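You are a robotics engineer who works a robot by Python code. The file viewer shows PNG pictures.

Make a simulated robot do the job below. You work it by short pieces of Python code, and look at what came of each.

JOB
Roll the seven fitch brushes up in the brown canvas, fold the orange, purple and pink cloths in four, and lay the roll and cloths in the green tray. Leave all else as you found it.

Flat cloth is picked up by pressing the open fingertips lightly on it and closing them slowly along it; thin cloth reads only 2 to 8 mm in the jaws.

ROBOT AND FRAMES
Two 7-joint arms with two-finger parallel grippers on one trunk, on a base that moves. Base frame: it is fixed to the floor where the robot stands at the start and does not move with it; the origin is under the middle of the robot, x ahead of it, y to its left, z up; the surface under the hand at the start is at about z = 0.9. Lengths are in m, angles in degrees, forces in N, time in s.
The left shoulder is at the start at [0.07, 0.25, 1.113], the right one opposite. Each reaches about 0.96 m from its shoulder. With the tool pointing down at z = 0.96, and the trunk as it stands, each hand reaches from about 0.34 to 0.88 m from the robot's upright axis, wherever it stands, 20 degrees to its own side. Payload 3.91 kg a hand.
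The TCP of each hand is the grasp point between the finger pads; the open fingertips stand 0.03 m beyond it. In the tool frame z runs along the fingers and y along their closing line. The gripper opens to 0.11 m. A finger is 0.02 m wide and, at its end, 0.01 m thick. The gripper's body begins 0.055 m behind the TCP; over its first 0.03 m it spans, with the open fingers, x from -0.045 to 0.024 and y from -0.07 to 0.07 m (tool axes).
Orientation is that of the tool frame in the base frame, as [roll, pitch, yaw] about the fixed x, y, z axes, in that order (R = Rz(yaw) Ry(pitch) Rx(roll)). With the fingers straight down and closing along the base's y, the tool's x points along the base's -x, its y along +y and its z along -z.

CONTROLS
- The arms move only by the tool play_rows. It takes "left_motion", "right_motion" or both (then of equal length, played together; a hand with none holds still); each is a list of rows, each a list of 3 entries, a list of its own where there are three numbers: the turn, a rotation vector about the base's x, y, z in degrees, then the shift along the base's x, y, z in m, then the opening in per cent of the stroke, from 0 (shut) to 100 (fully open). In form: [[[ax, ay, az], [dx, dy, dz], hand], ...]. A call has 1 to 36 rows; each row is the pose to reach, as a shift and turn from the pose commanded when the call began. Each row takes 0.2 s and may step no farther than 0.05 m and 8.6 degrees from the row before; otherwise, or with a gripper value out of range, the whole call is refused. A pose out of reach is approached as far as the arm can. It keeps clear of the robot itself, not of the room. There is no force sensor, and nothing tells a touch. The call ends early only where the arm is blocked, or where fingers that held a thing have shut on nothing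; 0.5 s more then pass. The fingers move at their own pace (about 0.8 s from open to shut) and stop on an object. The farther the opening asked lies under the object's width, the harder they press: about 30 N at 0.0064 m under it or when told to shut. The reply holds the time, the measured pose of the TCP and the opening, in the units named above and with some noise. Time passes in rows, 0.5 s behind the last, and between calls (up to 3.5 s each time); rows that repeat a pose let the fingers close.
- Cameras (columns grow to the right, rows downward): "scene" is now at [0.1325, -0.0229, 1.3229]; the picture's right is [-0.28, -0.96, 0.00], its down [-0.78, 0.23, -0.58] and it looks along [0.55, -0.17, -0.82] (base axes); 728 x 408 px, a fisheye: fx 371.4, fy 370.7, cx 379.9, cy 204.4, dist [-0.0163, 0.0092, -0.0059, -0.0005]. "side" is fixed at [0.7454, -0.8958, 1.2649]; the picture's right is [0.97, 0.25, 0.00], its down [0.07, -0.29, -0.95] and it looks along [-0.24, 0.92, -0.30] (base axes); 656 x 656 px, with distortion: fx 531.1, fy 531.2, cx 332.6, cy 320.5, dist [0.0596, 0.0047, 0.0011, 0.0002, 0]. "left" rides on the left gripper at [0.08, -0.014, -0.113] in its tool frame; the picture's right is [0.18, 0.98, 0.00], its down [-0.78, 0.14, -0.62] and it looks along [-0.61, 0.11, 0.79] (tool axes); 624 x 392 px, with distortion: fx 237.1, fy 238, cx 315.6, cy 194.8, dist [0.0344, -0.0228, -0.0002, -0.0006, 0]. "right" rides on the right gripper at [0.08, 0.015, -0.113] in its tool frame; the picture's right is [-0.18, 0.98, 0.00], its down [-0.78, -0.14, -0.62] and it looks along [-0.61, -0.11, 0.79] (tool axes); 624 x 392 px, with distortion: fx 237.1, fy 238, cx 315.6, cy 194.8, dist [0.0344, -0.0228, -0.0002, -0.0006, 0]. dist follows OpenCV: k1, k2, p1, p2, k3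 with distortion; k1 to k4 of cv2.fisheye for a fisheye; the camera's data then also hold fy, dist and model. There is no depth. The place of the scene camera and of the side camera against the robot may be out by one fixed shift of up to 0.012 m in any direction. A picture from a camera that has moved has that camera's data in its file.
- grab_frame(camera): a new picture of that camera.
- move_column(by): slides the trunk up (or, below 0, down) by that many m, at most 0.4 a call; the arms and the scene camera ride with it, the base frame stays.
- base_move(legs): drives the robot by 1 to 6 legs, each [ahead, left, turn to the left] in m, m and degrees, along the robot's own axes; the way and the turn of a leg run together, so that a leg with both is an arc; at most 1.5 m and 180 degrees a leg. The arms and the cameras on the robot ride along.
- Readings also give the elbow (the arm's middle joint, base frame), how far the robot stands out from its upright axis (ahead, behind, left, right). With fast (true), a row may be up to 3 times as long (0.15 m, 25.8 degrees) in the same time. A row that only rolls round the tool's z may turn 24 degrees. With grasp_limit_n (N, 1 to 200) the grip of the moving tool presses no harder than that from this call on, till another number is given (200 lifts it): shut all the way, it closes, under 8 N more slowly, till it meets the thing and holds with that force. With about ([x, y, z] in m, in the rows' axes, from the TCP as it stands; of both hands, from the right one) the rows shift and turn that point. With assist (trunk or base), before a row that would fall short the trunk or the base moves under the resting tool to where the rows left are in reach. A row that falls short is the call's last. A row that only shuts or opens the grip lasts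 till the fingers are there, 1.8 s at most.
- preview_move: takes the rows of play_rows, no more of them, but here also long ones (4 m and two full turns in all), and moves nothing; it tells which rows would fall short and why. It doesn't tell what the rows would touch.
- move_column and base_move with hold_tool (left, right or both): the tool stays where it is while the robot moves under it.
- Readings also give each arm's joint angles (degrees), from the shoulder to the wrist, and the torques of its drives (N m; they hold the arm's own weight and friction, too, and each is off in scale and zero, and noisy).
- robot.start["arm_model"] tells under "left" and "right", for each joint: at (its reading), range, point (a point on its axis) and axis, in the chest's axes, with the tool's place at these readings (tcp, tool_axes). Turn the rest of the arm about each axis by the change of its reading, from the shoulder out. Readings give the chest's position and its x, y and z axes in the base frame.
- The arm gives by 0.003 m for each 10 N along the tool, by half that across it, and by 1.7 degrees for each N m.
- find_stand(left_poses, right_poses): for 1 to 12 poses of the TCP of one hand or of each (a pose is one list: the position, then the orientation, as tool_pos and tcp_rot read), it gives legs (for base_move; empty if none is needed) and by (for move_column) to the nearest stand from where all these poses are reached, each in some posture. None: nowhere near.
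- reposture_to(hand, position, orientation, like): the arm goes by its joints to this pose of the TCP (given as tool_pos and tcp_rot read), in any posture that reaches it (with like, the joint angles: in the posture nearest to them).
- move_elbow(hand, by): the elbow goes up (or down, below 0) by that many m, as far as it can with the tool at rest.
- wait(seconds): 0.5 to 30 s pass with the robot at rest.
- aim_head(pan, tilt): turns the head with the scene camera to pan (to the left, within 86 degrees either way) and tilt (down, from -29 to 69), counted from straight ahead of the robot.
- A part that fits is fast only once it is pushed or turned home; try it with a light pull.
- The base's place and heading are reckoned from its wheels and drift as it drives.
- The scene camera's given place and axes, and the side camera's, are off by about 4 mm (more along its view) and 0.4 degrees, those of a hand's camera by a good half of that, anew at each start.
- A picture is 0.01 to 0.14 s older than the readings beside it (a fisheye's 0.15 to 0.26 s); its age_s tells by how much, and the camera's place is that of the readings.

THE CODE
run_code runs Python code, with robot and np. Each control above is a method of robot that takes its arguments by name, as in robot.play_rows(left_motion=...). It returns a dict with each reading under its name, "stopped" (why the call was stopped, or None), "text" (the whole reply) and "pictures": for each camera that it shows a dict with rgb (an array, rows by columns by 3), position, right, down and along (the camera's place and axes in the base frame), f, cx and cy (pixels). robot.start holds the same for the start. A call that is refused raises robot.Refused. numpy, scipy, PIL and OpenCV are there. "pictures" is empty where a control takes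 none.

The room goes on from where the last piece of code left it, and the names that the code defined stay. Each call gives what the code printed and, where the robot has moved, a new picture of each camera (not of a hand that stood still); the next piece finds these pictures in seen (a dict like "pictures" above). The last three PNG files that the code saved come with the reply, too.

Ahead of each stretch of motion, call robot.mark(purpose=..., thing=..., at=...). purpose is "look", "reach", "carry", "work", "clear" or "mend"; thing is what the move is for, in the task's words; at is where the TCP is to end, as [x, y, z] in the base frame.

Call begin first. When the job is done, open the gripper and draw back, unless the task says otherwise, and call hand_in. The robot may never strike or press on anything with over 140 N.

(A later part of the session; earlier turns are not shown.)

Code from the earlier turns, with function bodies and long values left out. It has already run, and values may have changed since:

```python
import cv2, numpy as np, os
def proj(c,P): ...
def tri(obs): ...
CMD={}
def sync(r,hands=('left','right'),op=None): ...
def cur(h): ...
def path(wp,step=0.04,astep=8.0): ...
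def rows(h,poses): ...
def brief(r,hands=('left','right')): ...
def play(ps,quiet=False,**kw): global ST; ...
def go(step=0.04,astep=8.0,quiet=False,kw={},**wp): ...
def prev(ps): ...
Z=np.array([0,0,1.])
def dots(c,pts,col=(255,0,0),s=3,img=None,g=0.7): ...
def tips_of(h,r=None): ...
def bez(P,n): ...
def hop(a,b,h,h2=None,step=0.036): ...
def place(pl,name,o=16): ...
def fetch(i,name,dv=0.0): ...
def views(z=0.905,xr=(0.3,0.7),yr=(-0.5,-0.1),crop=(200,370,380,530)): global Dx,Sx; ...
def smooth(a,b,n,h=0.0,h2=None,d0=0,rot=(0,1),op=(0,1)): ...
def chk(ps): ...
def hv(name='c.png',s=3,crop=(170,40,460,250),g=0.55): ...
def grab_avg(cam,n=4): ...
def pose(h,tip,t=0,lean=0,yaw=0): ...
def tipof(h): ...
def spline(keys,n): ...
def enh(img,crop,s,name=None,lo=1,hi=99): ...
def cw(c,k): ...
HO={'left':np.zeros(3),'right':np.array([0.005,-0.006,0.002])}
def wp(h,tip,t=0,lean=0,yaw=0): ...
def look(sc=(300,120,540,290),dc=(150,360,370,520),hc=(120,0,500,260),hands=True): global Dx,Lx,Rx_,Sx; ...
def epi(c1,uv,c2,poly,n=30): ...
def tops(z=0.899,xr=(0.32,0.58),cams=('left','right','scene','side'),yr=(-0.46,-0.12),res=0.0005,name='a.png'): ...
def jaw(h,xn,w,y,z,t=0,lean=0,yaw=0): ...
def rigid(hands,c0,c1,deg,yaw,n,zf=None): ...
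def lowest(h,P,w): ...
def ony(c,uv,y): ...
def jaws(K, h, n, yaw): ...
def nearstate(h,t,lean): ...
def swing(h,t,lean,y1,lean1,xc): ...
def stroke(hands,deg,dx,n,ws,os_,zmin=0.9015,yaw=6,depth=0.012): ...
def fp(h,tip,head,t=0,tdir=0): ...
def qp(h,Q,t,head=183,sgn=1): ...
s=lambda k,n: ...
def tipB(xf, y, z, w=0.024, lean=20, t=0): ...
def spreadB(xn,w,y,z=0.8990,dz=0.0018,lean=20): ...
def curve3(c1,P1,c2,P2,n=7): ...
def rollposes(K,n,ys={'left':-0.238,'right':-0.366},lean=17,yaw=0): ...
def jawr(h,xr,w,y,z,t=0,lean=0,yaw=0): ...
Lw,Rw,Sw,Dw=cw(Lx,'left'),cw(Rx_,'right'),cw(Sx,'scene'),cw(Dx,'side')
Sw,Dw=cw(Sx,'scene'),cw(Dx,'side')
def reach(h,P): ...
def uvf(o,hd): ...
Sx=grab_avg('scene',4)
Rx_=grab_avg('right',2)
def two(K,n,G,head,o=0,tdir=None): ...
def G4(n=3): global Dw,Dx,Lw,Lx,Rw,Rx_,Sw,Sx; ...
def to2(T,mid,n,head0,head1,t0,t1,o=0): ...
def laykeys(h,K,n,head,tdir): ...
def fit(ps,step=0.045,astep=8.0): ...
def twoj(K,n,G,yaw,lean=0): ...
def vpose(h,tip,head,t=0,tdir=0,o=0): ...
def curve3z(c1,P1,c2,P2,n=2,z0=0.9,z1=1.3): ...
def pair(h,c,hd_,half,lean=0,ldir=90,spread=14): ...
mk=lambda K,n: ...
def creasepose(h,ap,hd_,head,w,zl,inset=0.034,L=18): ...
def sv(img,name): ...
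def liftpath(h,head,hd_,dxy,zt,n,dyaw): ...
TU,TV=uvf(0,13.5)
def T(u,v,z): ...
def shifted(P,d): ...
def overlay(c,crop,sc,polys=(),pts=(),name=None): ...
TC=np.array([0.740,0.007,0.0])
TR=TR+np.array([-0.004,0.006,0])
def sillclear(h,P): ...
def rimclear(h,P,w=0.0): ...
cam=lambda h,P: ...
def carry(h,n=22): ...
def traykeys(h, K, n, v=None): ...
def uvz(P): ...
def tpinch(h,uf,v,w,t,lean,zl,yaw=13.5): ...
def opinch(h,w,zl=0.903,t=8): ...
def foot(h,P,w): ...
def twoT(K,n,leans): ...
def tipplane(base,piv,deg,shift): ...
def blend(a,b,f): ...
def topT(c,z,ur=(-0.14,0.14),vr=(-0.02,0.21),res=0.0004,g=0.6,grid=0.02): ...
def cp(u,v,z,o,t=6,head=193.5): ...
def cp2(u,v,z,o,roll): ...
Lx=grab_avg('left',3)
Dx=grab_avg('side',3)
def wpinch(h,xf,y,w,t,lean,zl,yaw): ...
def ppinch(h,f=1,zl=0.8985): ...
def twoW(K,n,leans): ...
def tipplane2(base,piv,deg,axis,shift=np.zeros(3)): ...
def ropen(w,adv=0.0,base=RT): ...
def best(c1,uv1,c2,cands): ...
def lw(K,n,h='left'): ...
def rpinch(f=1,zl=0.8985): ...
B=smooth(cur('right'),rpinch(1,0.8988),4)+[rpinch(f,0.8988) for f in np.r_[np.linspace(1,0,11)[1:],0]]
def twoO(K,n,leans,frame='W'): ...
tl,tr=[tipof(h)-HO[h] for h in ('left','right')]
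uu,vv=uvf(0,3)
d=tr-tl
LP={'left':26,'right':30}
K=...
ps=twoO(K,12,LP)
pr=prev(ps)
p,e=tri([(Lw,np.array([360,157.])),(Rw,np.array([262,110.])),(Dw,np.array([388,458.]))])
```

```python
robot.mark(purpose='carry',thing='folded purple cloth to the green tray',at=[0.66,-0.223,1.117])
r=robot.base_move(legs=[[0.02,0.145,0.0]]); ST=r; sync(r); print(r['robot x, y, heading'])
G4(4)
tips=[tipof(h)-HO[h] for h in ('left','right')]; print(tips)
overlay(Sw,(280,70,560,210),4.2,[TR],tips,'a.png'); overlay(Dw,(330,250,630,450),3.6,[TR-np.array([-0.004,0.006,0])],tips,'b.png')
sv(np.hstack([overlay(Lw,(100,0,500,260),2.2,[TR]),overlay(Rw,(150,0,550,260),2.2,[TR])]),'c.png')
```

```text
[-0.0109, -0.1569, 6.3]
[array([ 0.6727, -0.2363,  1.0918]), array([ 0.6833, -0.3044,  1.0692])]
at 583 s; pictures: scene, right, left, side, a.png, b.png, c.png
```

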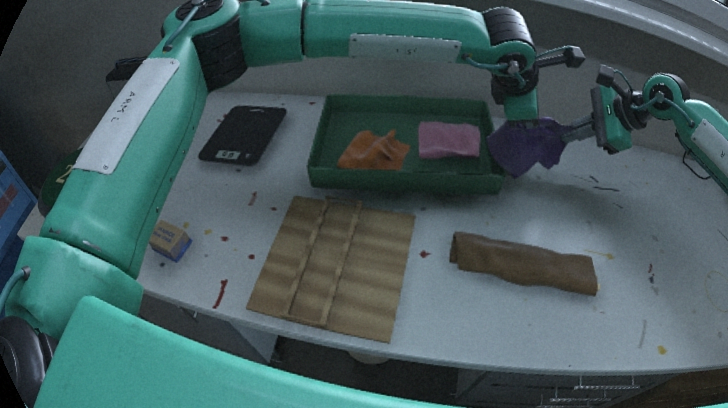

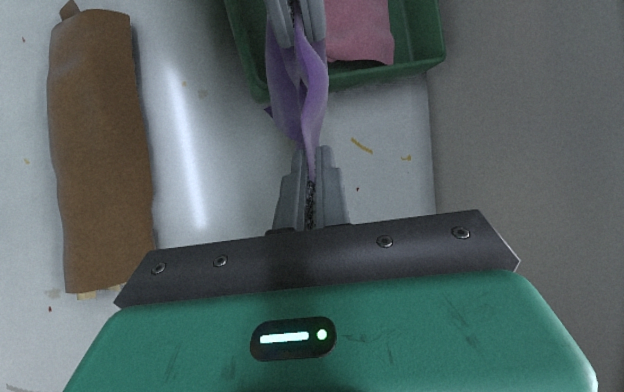

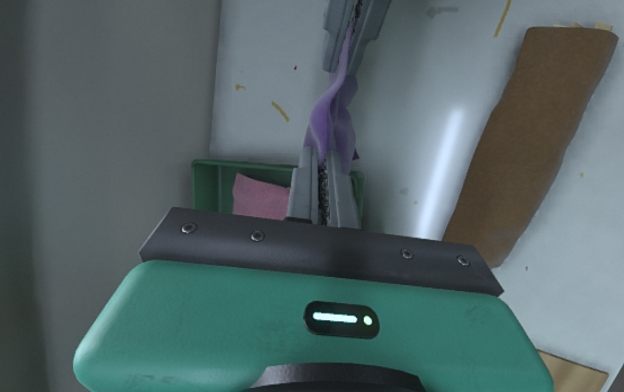

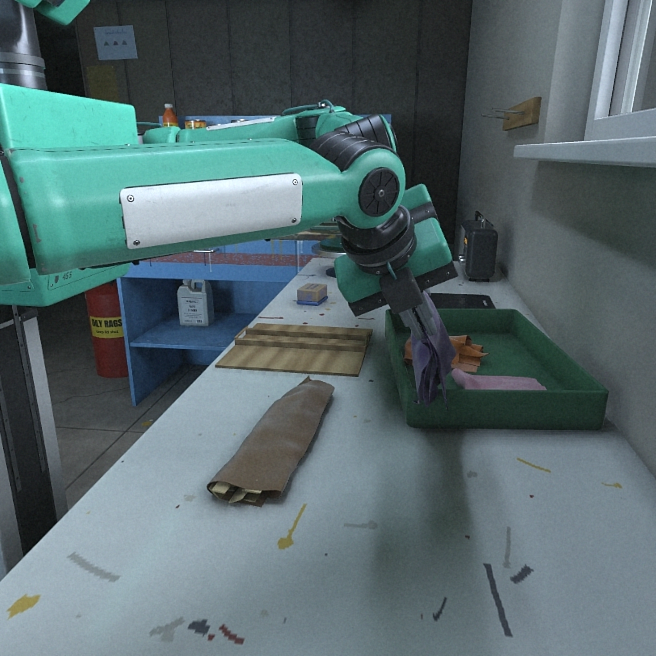

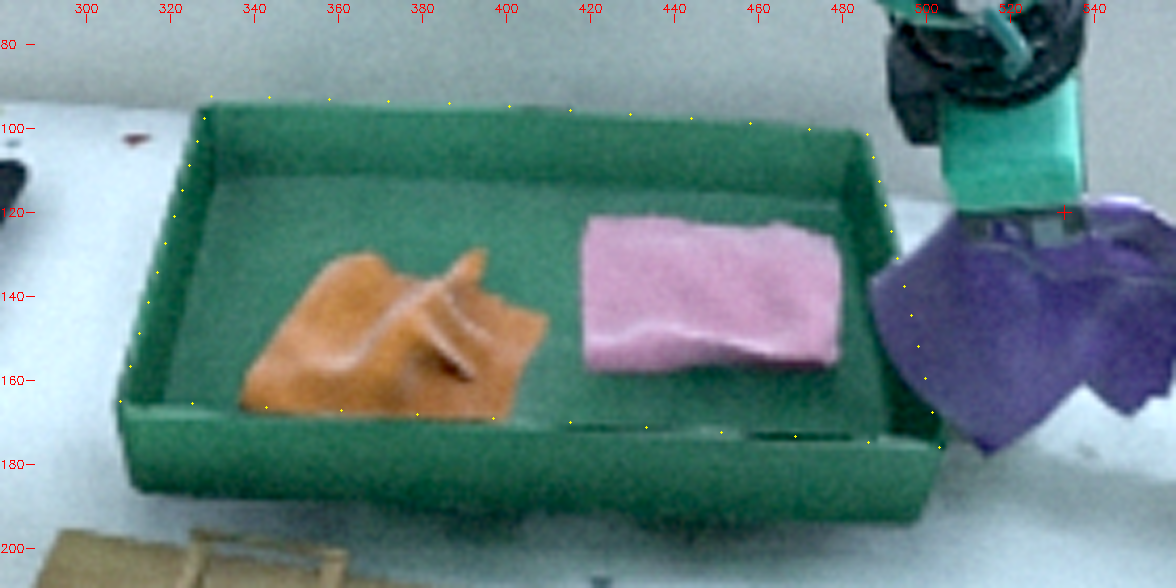

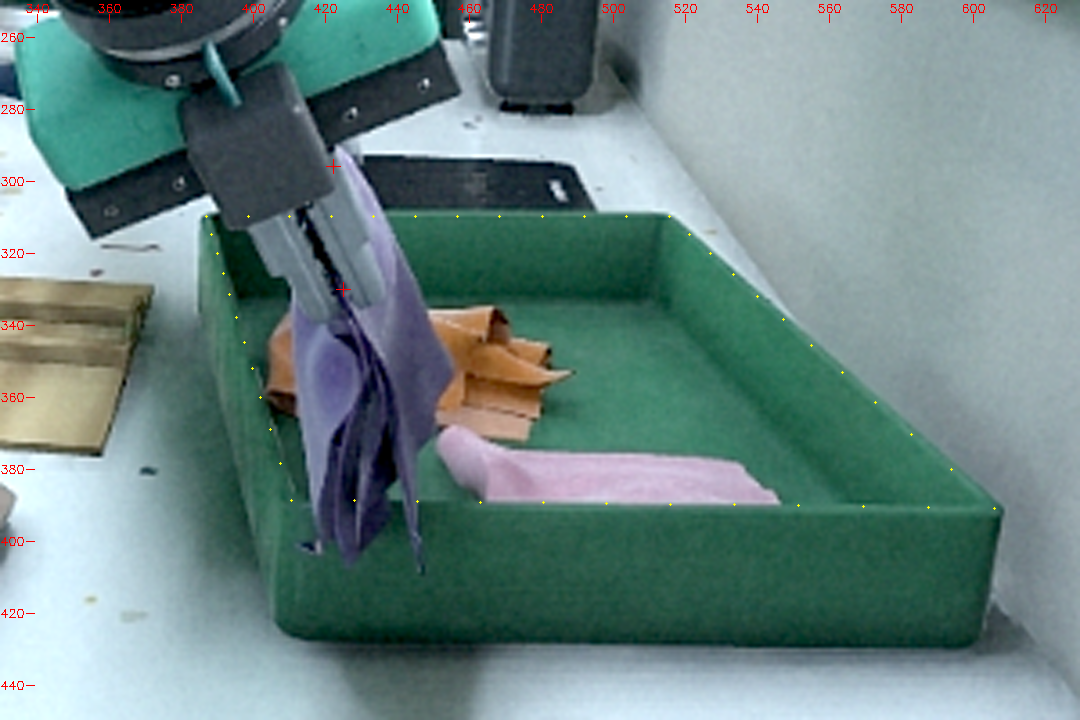

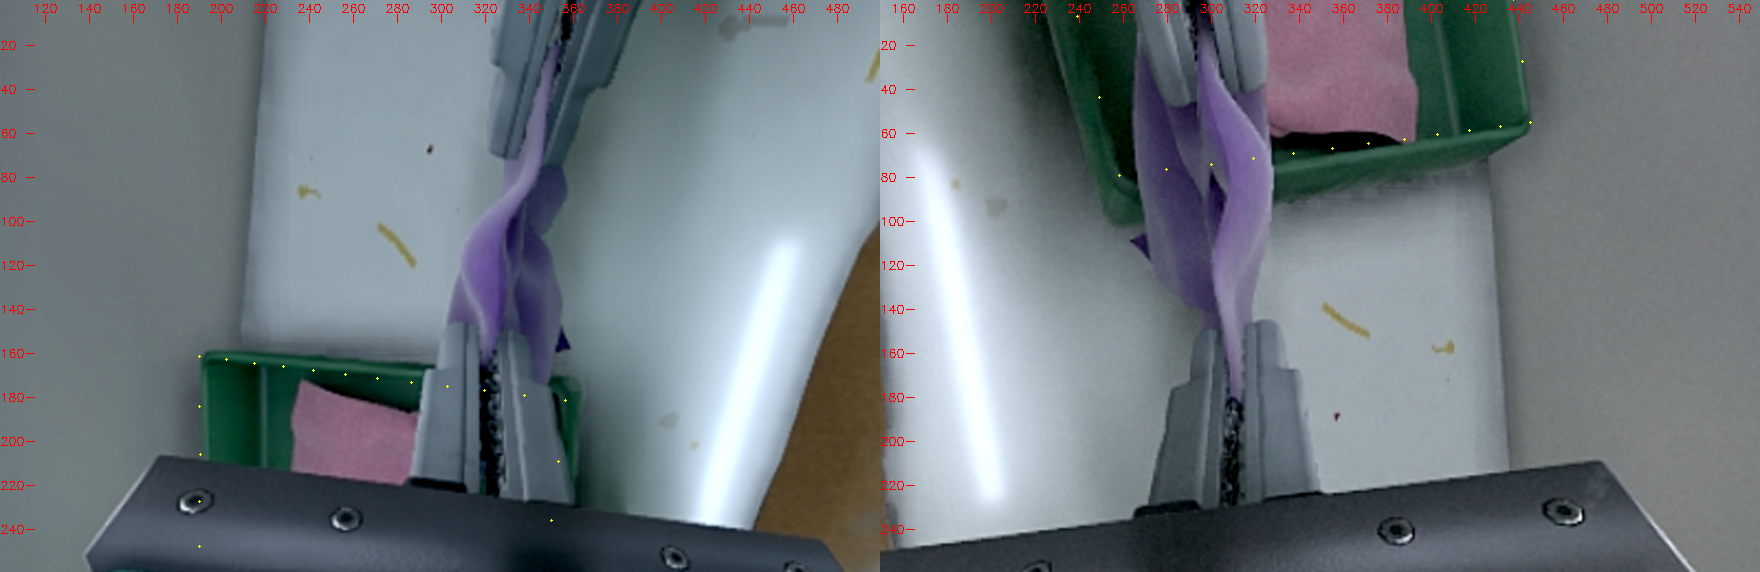

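```python
TC=TC-0.004*TU; TR=TR-0.004*TU
a=uvz(tipof('left')); print(a)
K=[(a[0],a[1],a[2],24,9.5,0,-0.069,-0.022,0),(a[0]+0.018,a[1]+0.018,1.113,26,10.5,0,-0.069,-0.022,0),(-0.05,-0.14,1.118,29,12,0,-0.069,-0.022,0),(0.005,-0.098,1.105,32,13.5,0,-0.069,-0.022,0),(0.052,-0.088,1.078,35,13.5,0,-0.069,-0.022,0),(0.084,-0.088,1.066,36,13.5,0,-0.069,-0.022,0)]
CAR=twoO(K,16,LP,'T')
K2=[K[-1],(0.081,-0.087,1.050,36,13.5,0,-0.069,-0.022,0),(0.056,-0.078,1.023,35,13.5,0.002,-0.069,-0.021,0),(0.027,-0.068,0.992,31,13.5,0.007,-0.069,-0.018,0),(-0.004,-0.058,0.959,23,13.5,0.014,-0.0685,-0.012,0),(-0.030,-0.050,0.935,14,13.5,0.020,-0.068,-0.006,0)]
LAY=twoO(K2,18,LP,'T')
ps={h:CAR[h]+LAY[h] for h in LP}; chk(ps); pr=prev(ps)
sc=[round(min(sillclear(h,P) for P in ps[h]),3) for h in ps]; print([round(min(rimclear(h,P) for P in ps[h]),3) for h in ps],sc)
if 'every row' in pr['text'] and min(sc)>0.022:
    robot.mark(purpose='carry',thing='folded purple cloth into the green tray',at=[float(x) for x in LAY['left'][-1][0]])
    r=play(CAR)
    G4(6)
    sv(np.vstack([enh(Lx['rgb'],(150,0,500,240),2.6),enh(Rx_['rgb'],(150,0,500,240),2.6)]),'c.png'); enh(Sx['rgb'],(400,40,530,165),8,'a.png'); enh(Dx['rgb'],(490,260,620,410),7,'b.png')
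```

```text
[-0.118 -0.221  1.092]
left 34 max step 0.028 max turn 2.6
right 34 max step 0.029 max turn 2.6
every row is in reach
[0.027, 0.015] [0.037, 0.038]
left [ 0.8203 -0.0497  1.0876] [-141.1, -20.7, -92.6] open 0.004 err [ 0.0004  0.0011 -0.0002] aerr 0.1 q [92.6, 17.4, -97.6, 65.4, -100.4, 43.4, -36.4] tq [30.41, 0.77, 7.96, 0.03, -0.28, -0.63, 0.08]
right [ 0.8479 -0.1504  1.0676] [139.9, -24.0, 122.2] open 0.0034 err [-0.0002  0.0007  0.0006] aerr 0.2 q [82.1, 21.4, -80.1, 56.1, -83.0, 48.6, -79.9] tq [27.51, 0.49, 8.78, 1.4, 0.3, -0.64, -0.04]
at 588 s; pictures: scene, right, left, side, c.png, a.png, b.png
```

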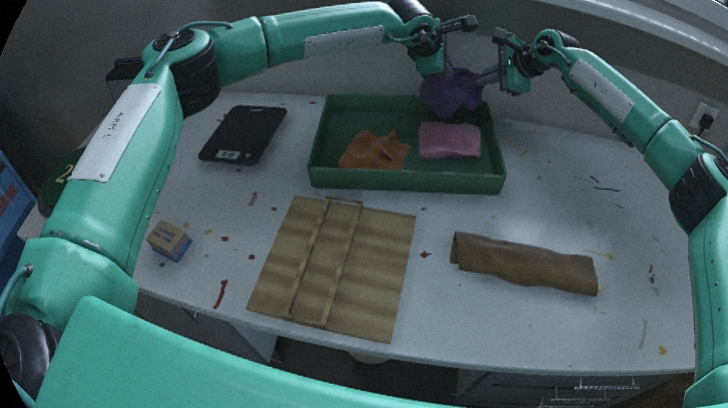

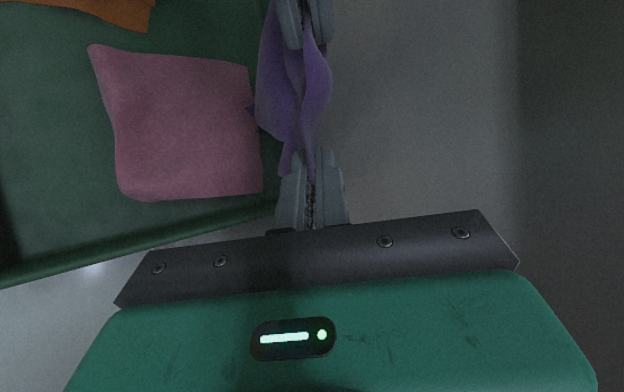

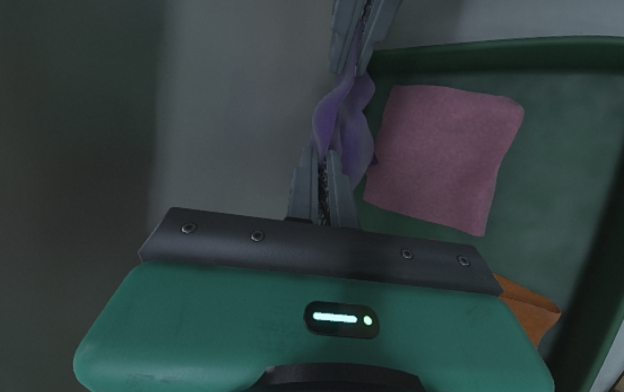

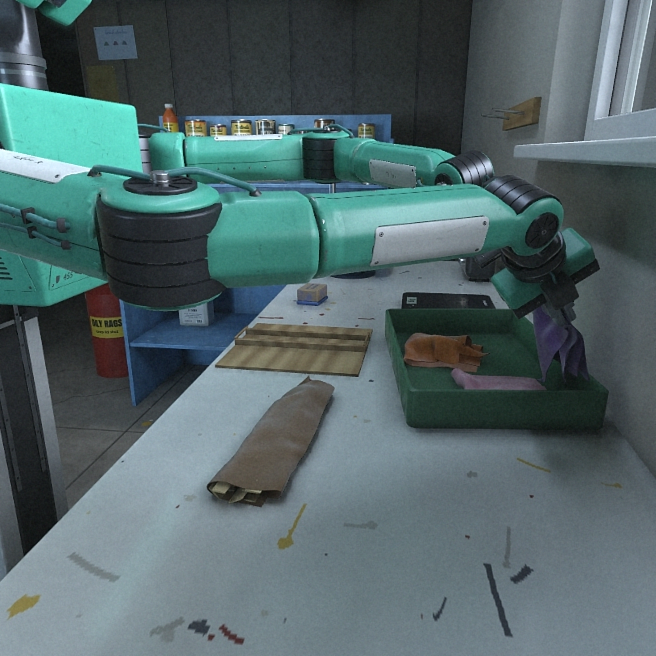

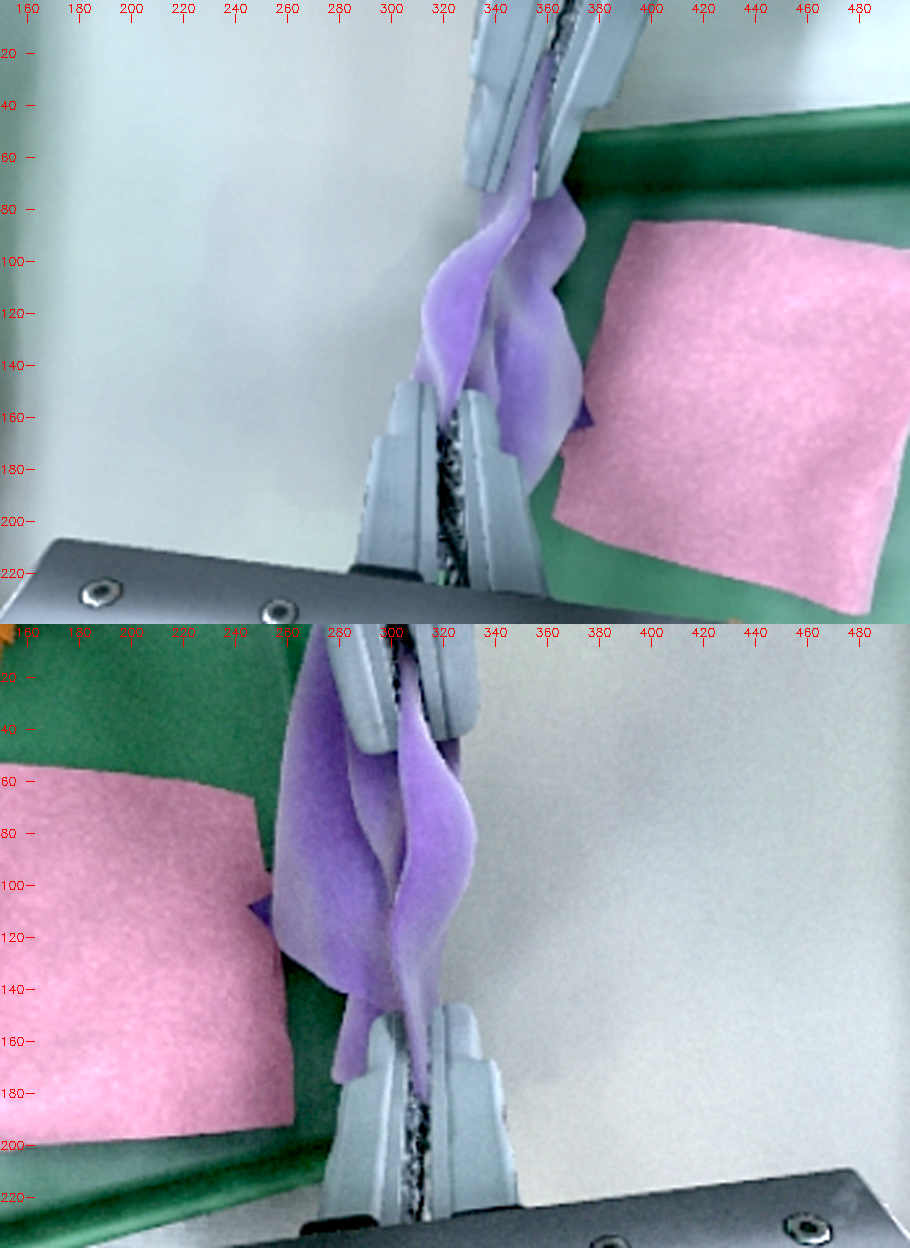

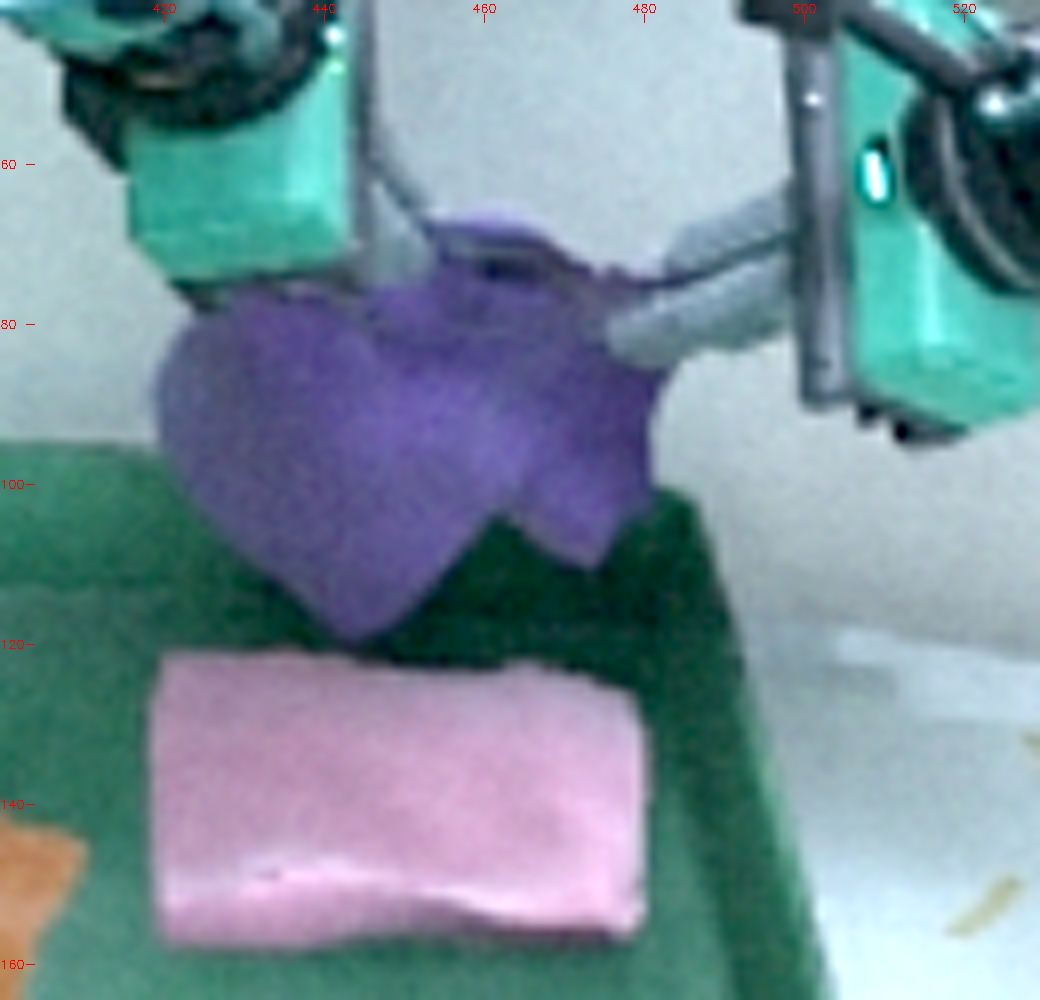

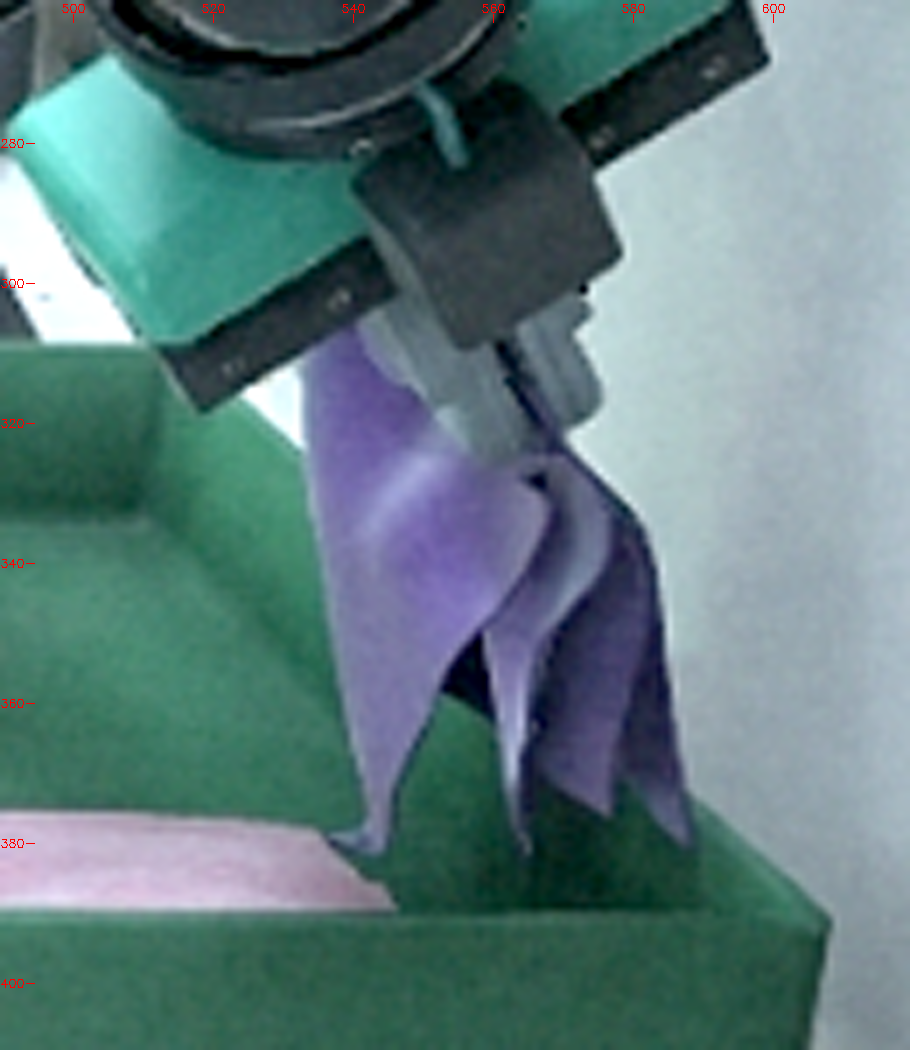

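```python
r=play(LAY)
G4(6)
sv(np.vstack([enh(Lx['rgb'],(110,0,460,240),2.6),enh(Rx_['rgb'],(170,0,520,240),2.6)]),'c.png'); enh(Sx['rgb'],(385,80,515,180),8,'a.png'); enh(Dx['rgb'],(430,310,590,410),7,'b.png')
```

```text
left [ 0.7087 -0.038   0.9609] [-164.7, -25.4, -83.1] open 0.004 err [-0.0005  0.0003 -0.0003] aerr 0.3 q [84.6, 25.0, -99.1, 77.7, -90.6, 48.3, -33.2] tq [27.81, 0.71, 7.94, 1.44, -0.02, -0.34, 0.02]
right [ 0.7566 -0.1325  0.9567] [164.0, -28.9, 111.5] open 0.0035 err [0.0003 0.0006 0.0005] aerr 0.2 q [76.7, 21.2, -84.9, 61.6, -80.2, 57.9, -68.0] tq [24.99, 1.28, 8.9, 1.17, 0.48, -0.35, -0.02]
at 592 s; pictures: scene, right, left, side, c.png, a.png, b.png
```

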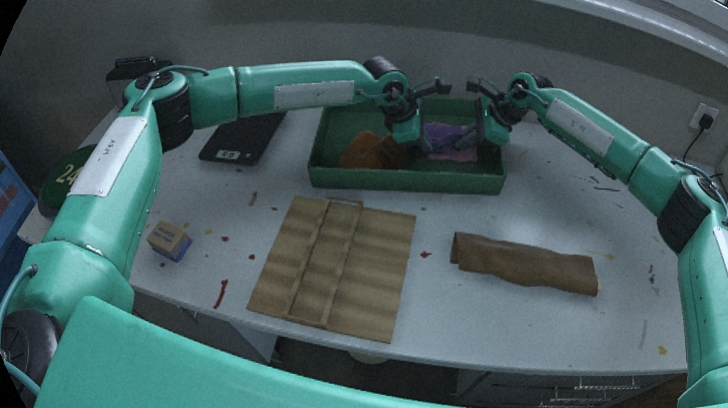

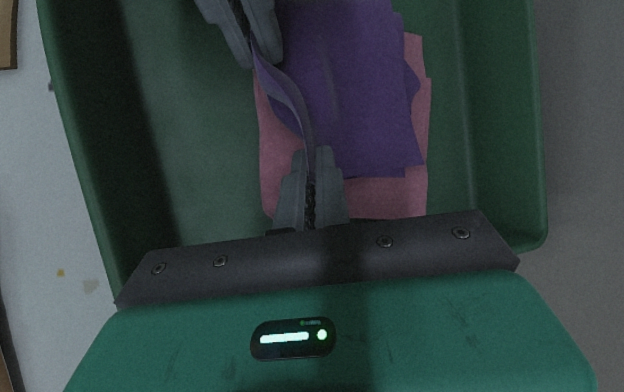

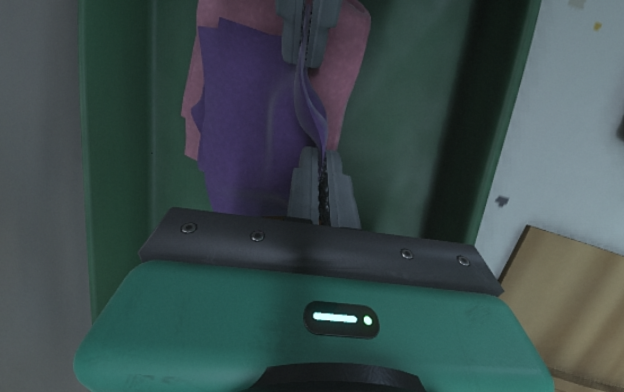

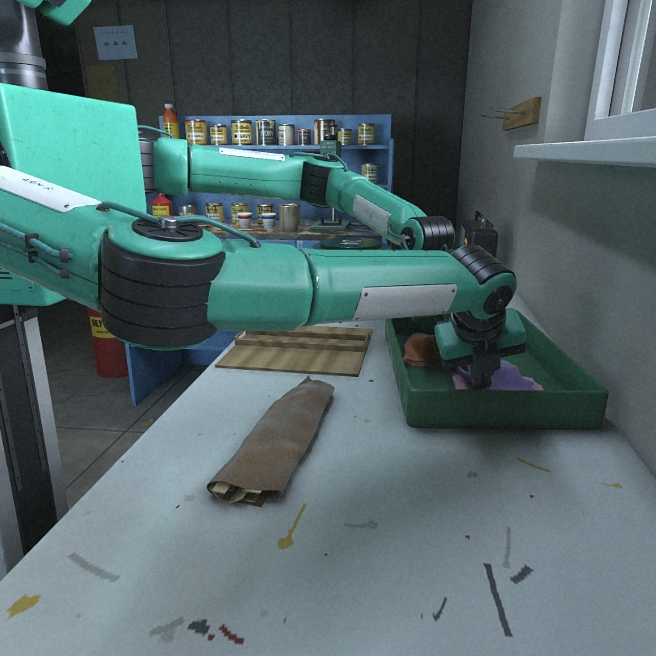

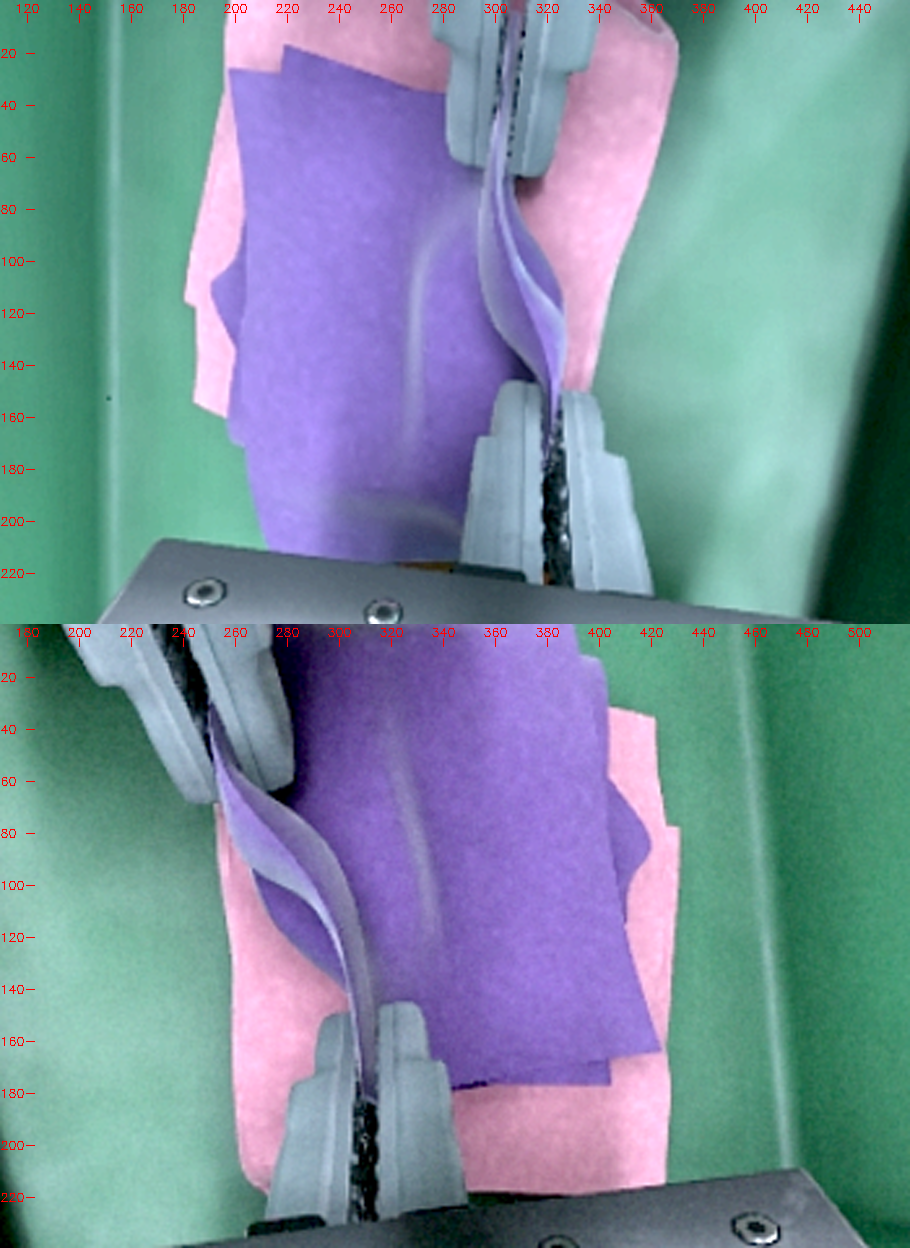

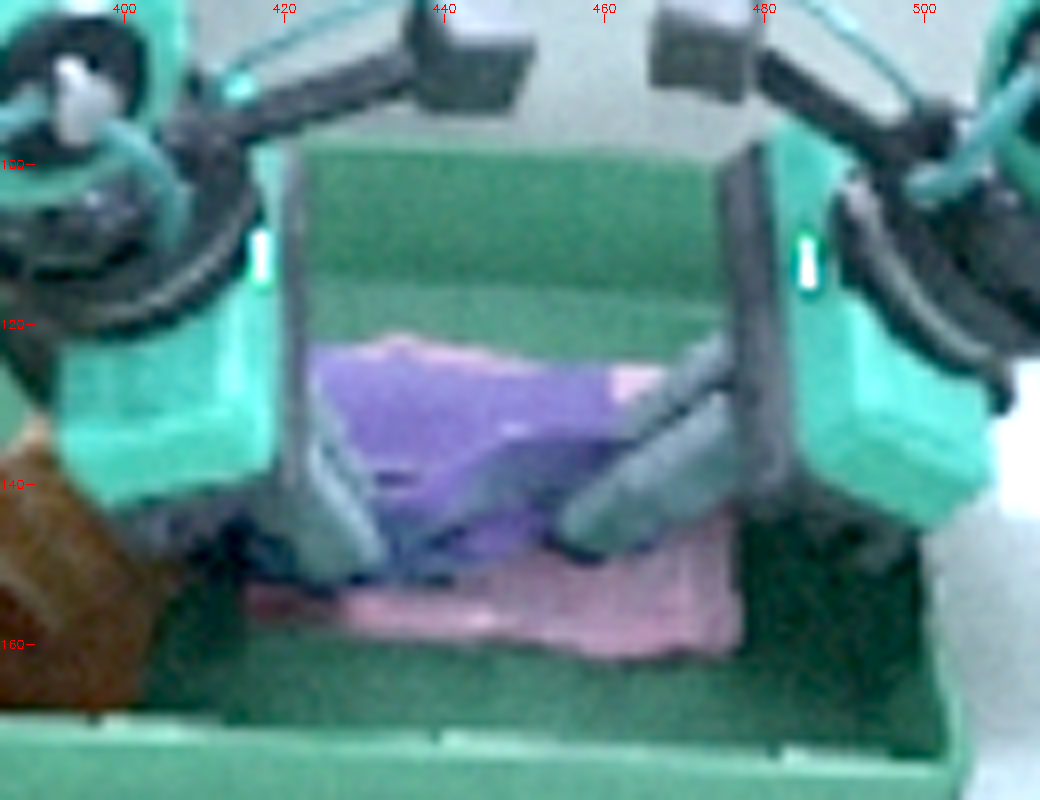

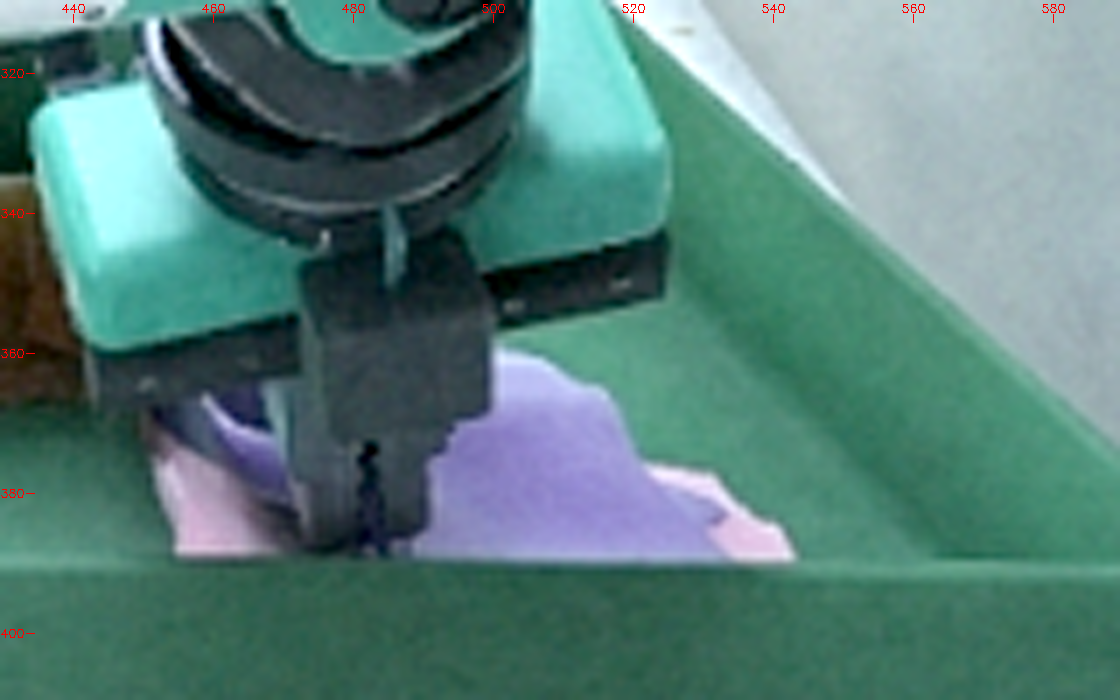

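```python
K=[(-0.030,-0.050,0.935,14,13.5,0.020,-0.068,-0.006,0),(-0.033,-0.050,0.924,13,13.5,0.021,-0.068,-0.002,0),(-0.035,-0.050,0.916,12,13.5,0.021,-0.068,0.0,0)]
ps=twoO(K,3,LP,'T'); print([round(min(rimclear(h,P) for P in ps[h]),3) for h in ps],[lowest(h,ps[h][-1],0.003) for h in ps])
K2=[K[-1],(-0.013,-0.053,0.916,12,13.5,0.021,-0.068,0.0,0)]
p2=twoO(K2,5,LP,'T'); print([round(min(rimclear(h,P) for P in p2[h]),3) for h in p2]); pr=prev({h:ps[h]+p2[h] for h in ps})
```

```text
[0.011, 0.007] [[0.9093, 0.9646], [0.9087, 0.9603]]
[0.014, 0.005]
every row is in reach
at 592 s; pictures: scene, side
```

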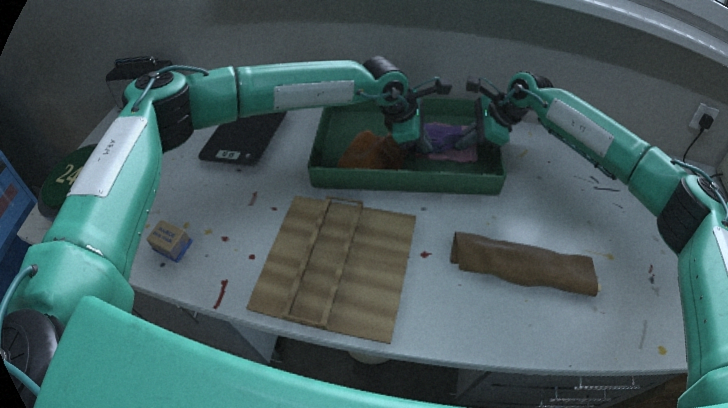

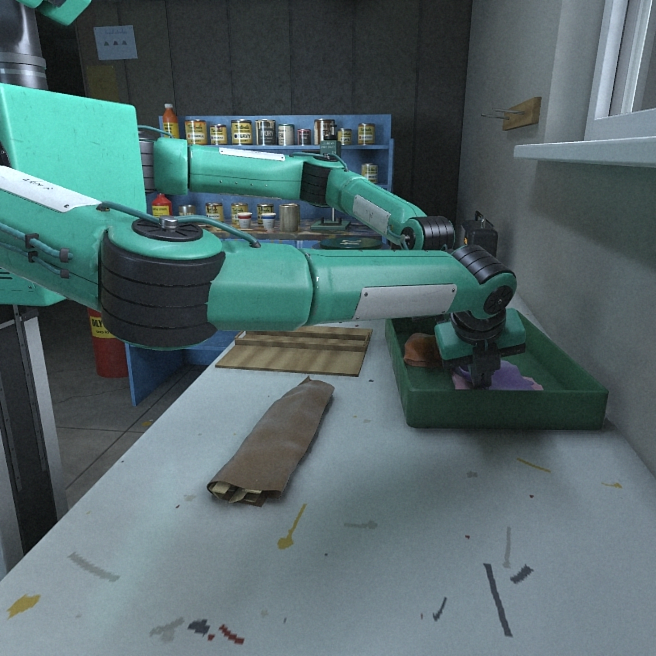

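```python
K=[(-0.030,-0.050,0.935,14,13.5,0.020,-0.068,-0.006,0),(-0.033,-0.049,0.924,8,13.5,0.021,-0.068,-0.002,0),(-0.035,-0.048,0.9158,4,13.5,0.021,-0.068,0.0005,0)]
ps=twoO(K,4,LP,'T'); K2=[K[-1],(-0.012,-0.048,0.9158,4,13.5,0.021,-0.068,0.0005,0)]; p2=twoO(K2,5,LP,'T')
rc=[round(min(rimclear(h,P) for P in ps[h]+p2[h]),3) for h in ps]; print(rc,[lowest(h,ps[h][-1],0.003) for h in ps]); pr=prev({h:ps[h]+p2[h] for h in ps})
if 'every row' in pr['text'] and min(rc)>0.011:
    robot.mark(purpose='carry',thing='folded purple and pink cloths: up to the far side of the tray',at=[float(x) for x in p2['left'][-1][0]])
    r=play(ps)
    ez={h:r[h+'_tool_pos'][2]-CMD[h]['p'][2] for h in LP}; print(ez)
    G4(3); sv(np.vstack([enh(Lx['rgb'],(110,0,460,240),2.6),enh(Rx_['rgb'],(170,0,520,240),2.6)]),'c.png')
```

```text
[0.024, 0.01] [[0.9106, 0.9709], [0.9105, 0.9659]]
every row is in reach
at 592 s; pictures: scene, side
```

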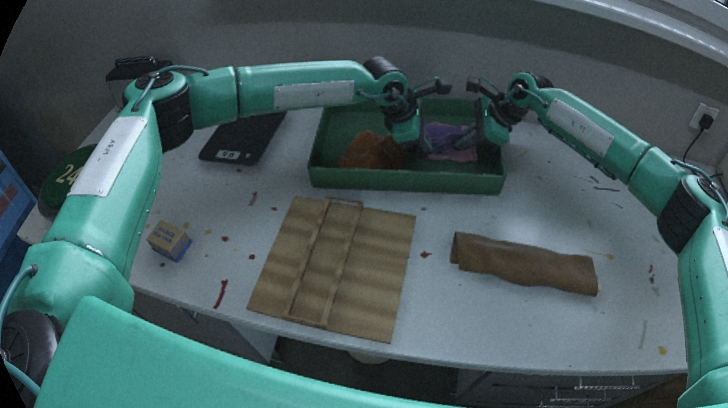

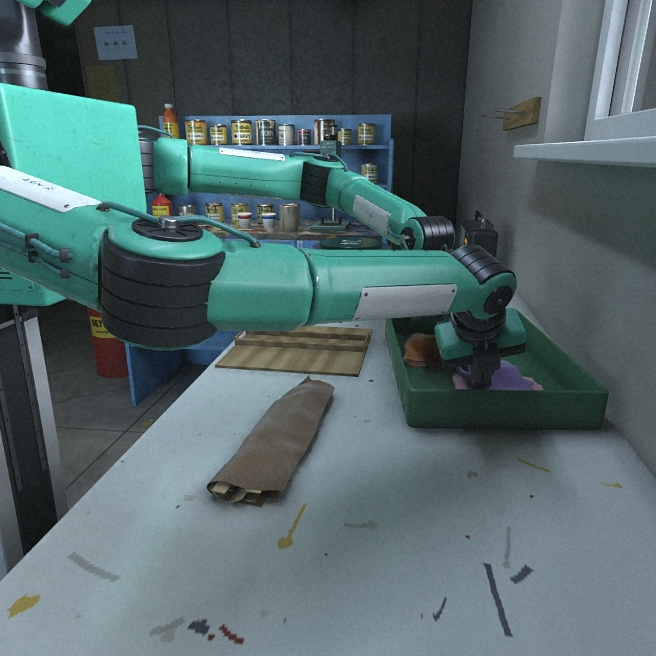

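```python
robot.mark(purpose='carry',thing='folded purple and pink cloths: up to the far side of the tray',at=[float(x) for x in p2['left'][-1][0]])
r=play(ps)
ez={h:r[h+'_tool_pos'][2]-CMD[h]['p'][2] for h in LP}; print(ez)
if 0.0004<max(ez.values())<0.0035:
    r=play(p2)
G4(3); sv(np.vstack([enh(Lx['rgb'],(110,0,460,240),2.6),enh(Rx_['rgb'],(170,0,520,240),2.6)]),'c.png'); enh(Dx['rgb'],(430,310,590,410),7,'b.png')
```

```text
left [ 0.7086 -0.0368  0.9438] [-175.3, -26.2, -78.5] open 0.0042 err [ 0.0002 -0.0004  0.0011] aerr 0.4 q [81.7, 22.6, -96.1, 69.9, -80.6, 55.1, -40.7] tq [25.83, 0.08, 6.64, 0.89, 0.22, 0.37, -0.03]
right [ 0.7564 -0.13    0.9488] [174.8, -29.9, 106.2] open 0.0037 err [0.0001 0.001  0.0046] aerr 0.5 q [76.8, 16.4, -84.2, 51.7, -74.8, 67.2, -70.4] tq [21.27, 1.24, 4.13, 0.71, -0.19, 0.5, 0.11]
{'left': np.float64(0.0011018611247316512), 'right': np.float64(0.00458252571718698)}
at 593 s; pictures: scene, right, left, side, c.png, b.png
```

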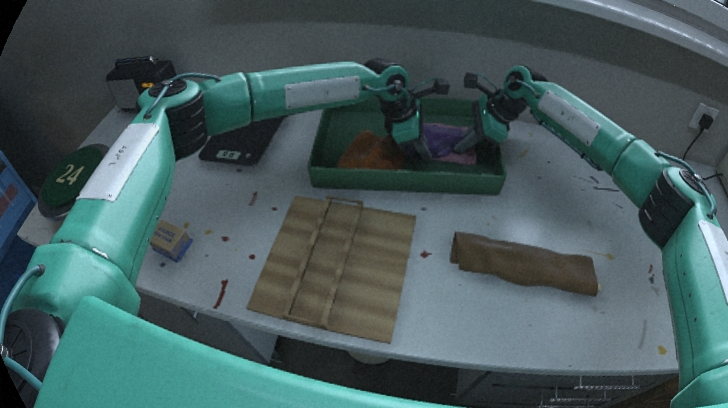

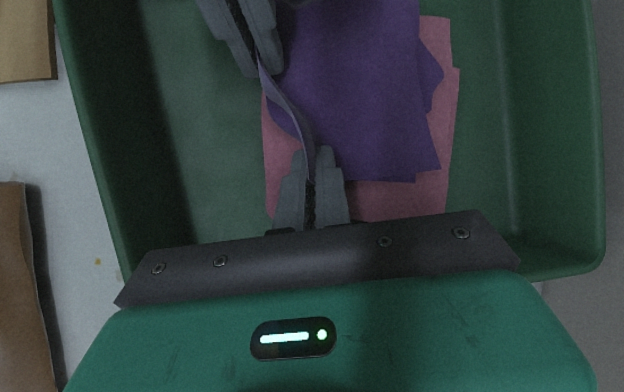

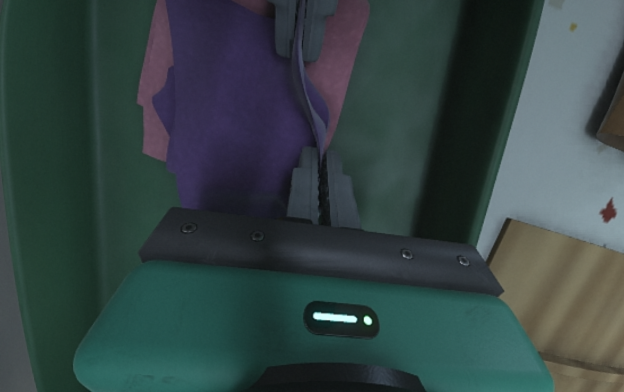

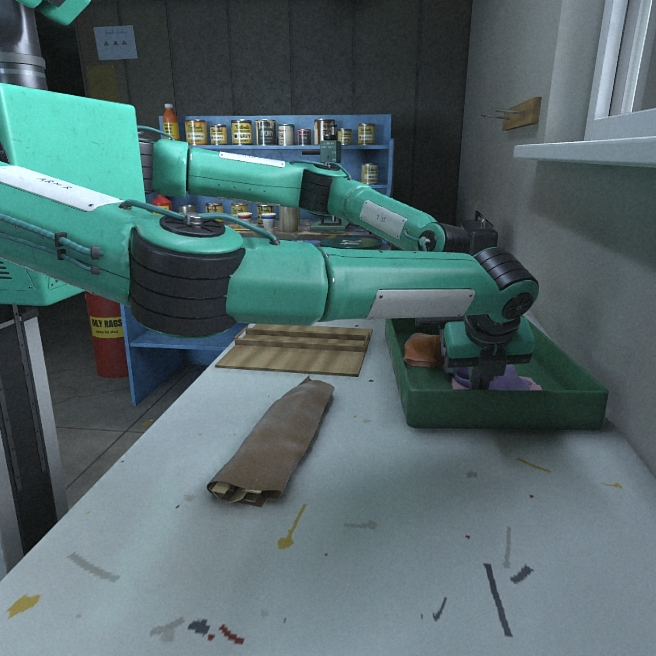

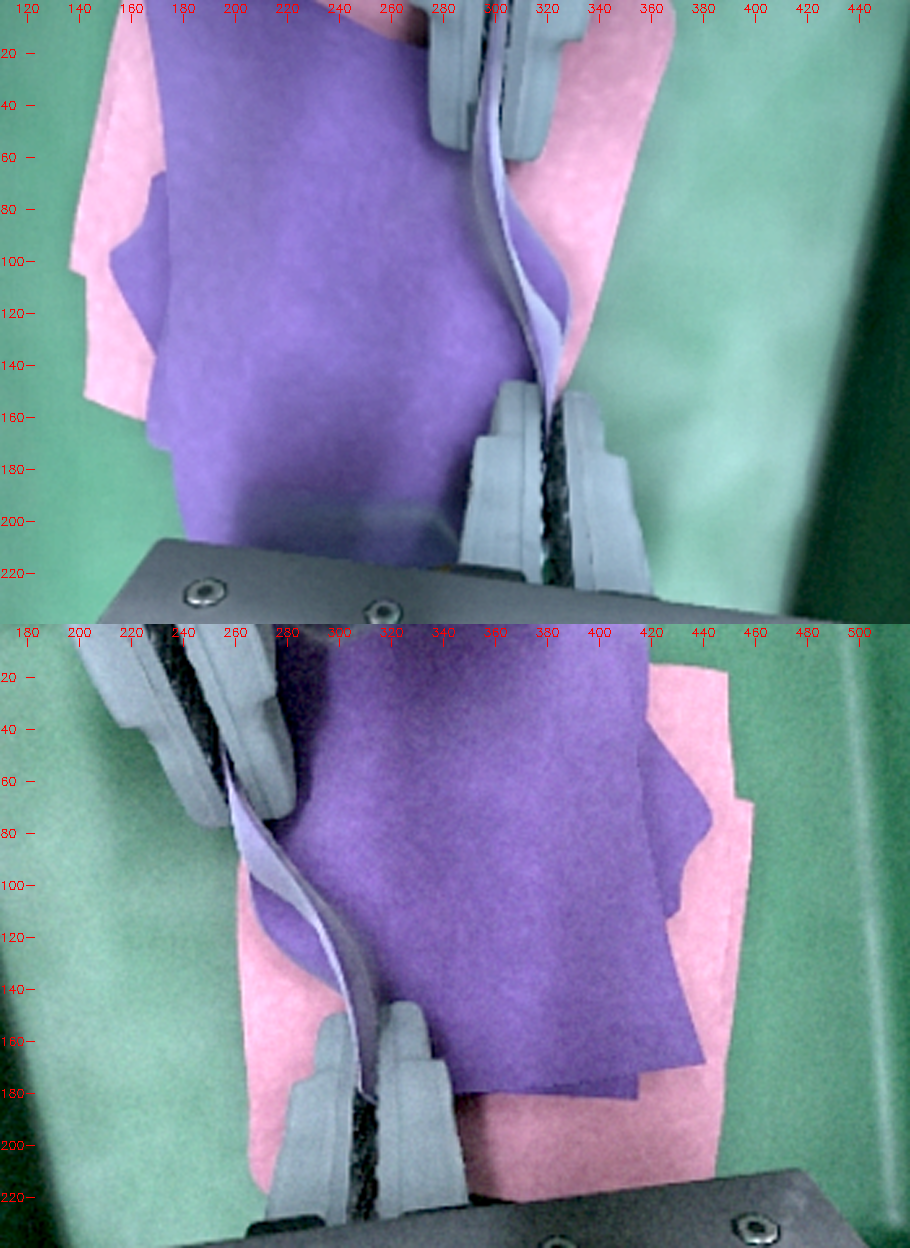

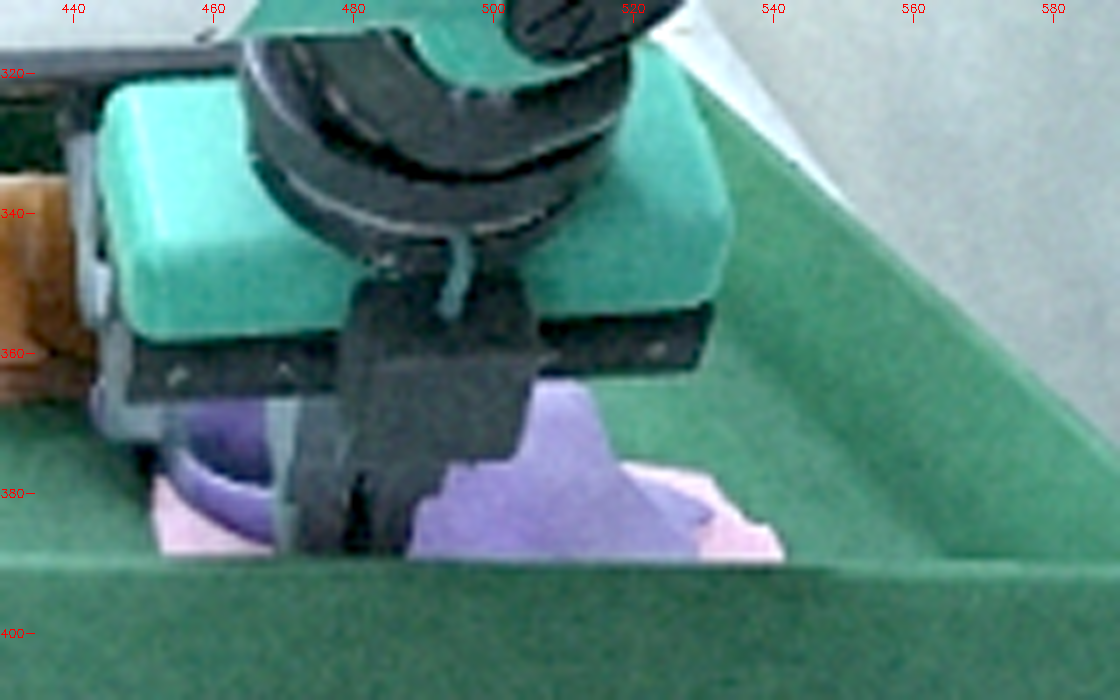

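```python
import inspect
G4(3)
a=enh(Sx['rgb'],(150,20,650,400),2,'a.png',0,255) if False else None
sv(Sx['rgb'],'S.png'); sv(Dx['rgb'],'D.png'); sv(np.vstack([Lx['rgb'],Rx_['rgb']]),'H.png')
print(K[-1], LP); print({h:(uvz(tipof(h)-HO[h]),CMD[h]['o']) for h in CMD})
```

```text
(-0.035, -0.048, 0.9158, 4, 13.5, 0.021, -0.068, 0.0005, 0) {'left': 26, 'right': 30}
{'left': (array([-0.035, -0.048,  0.916]), 0), 'right': (array([-0.014, -0.116,  0.916]), 0)}
at 593 s; pictures: S.png, D.png, H.png
```

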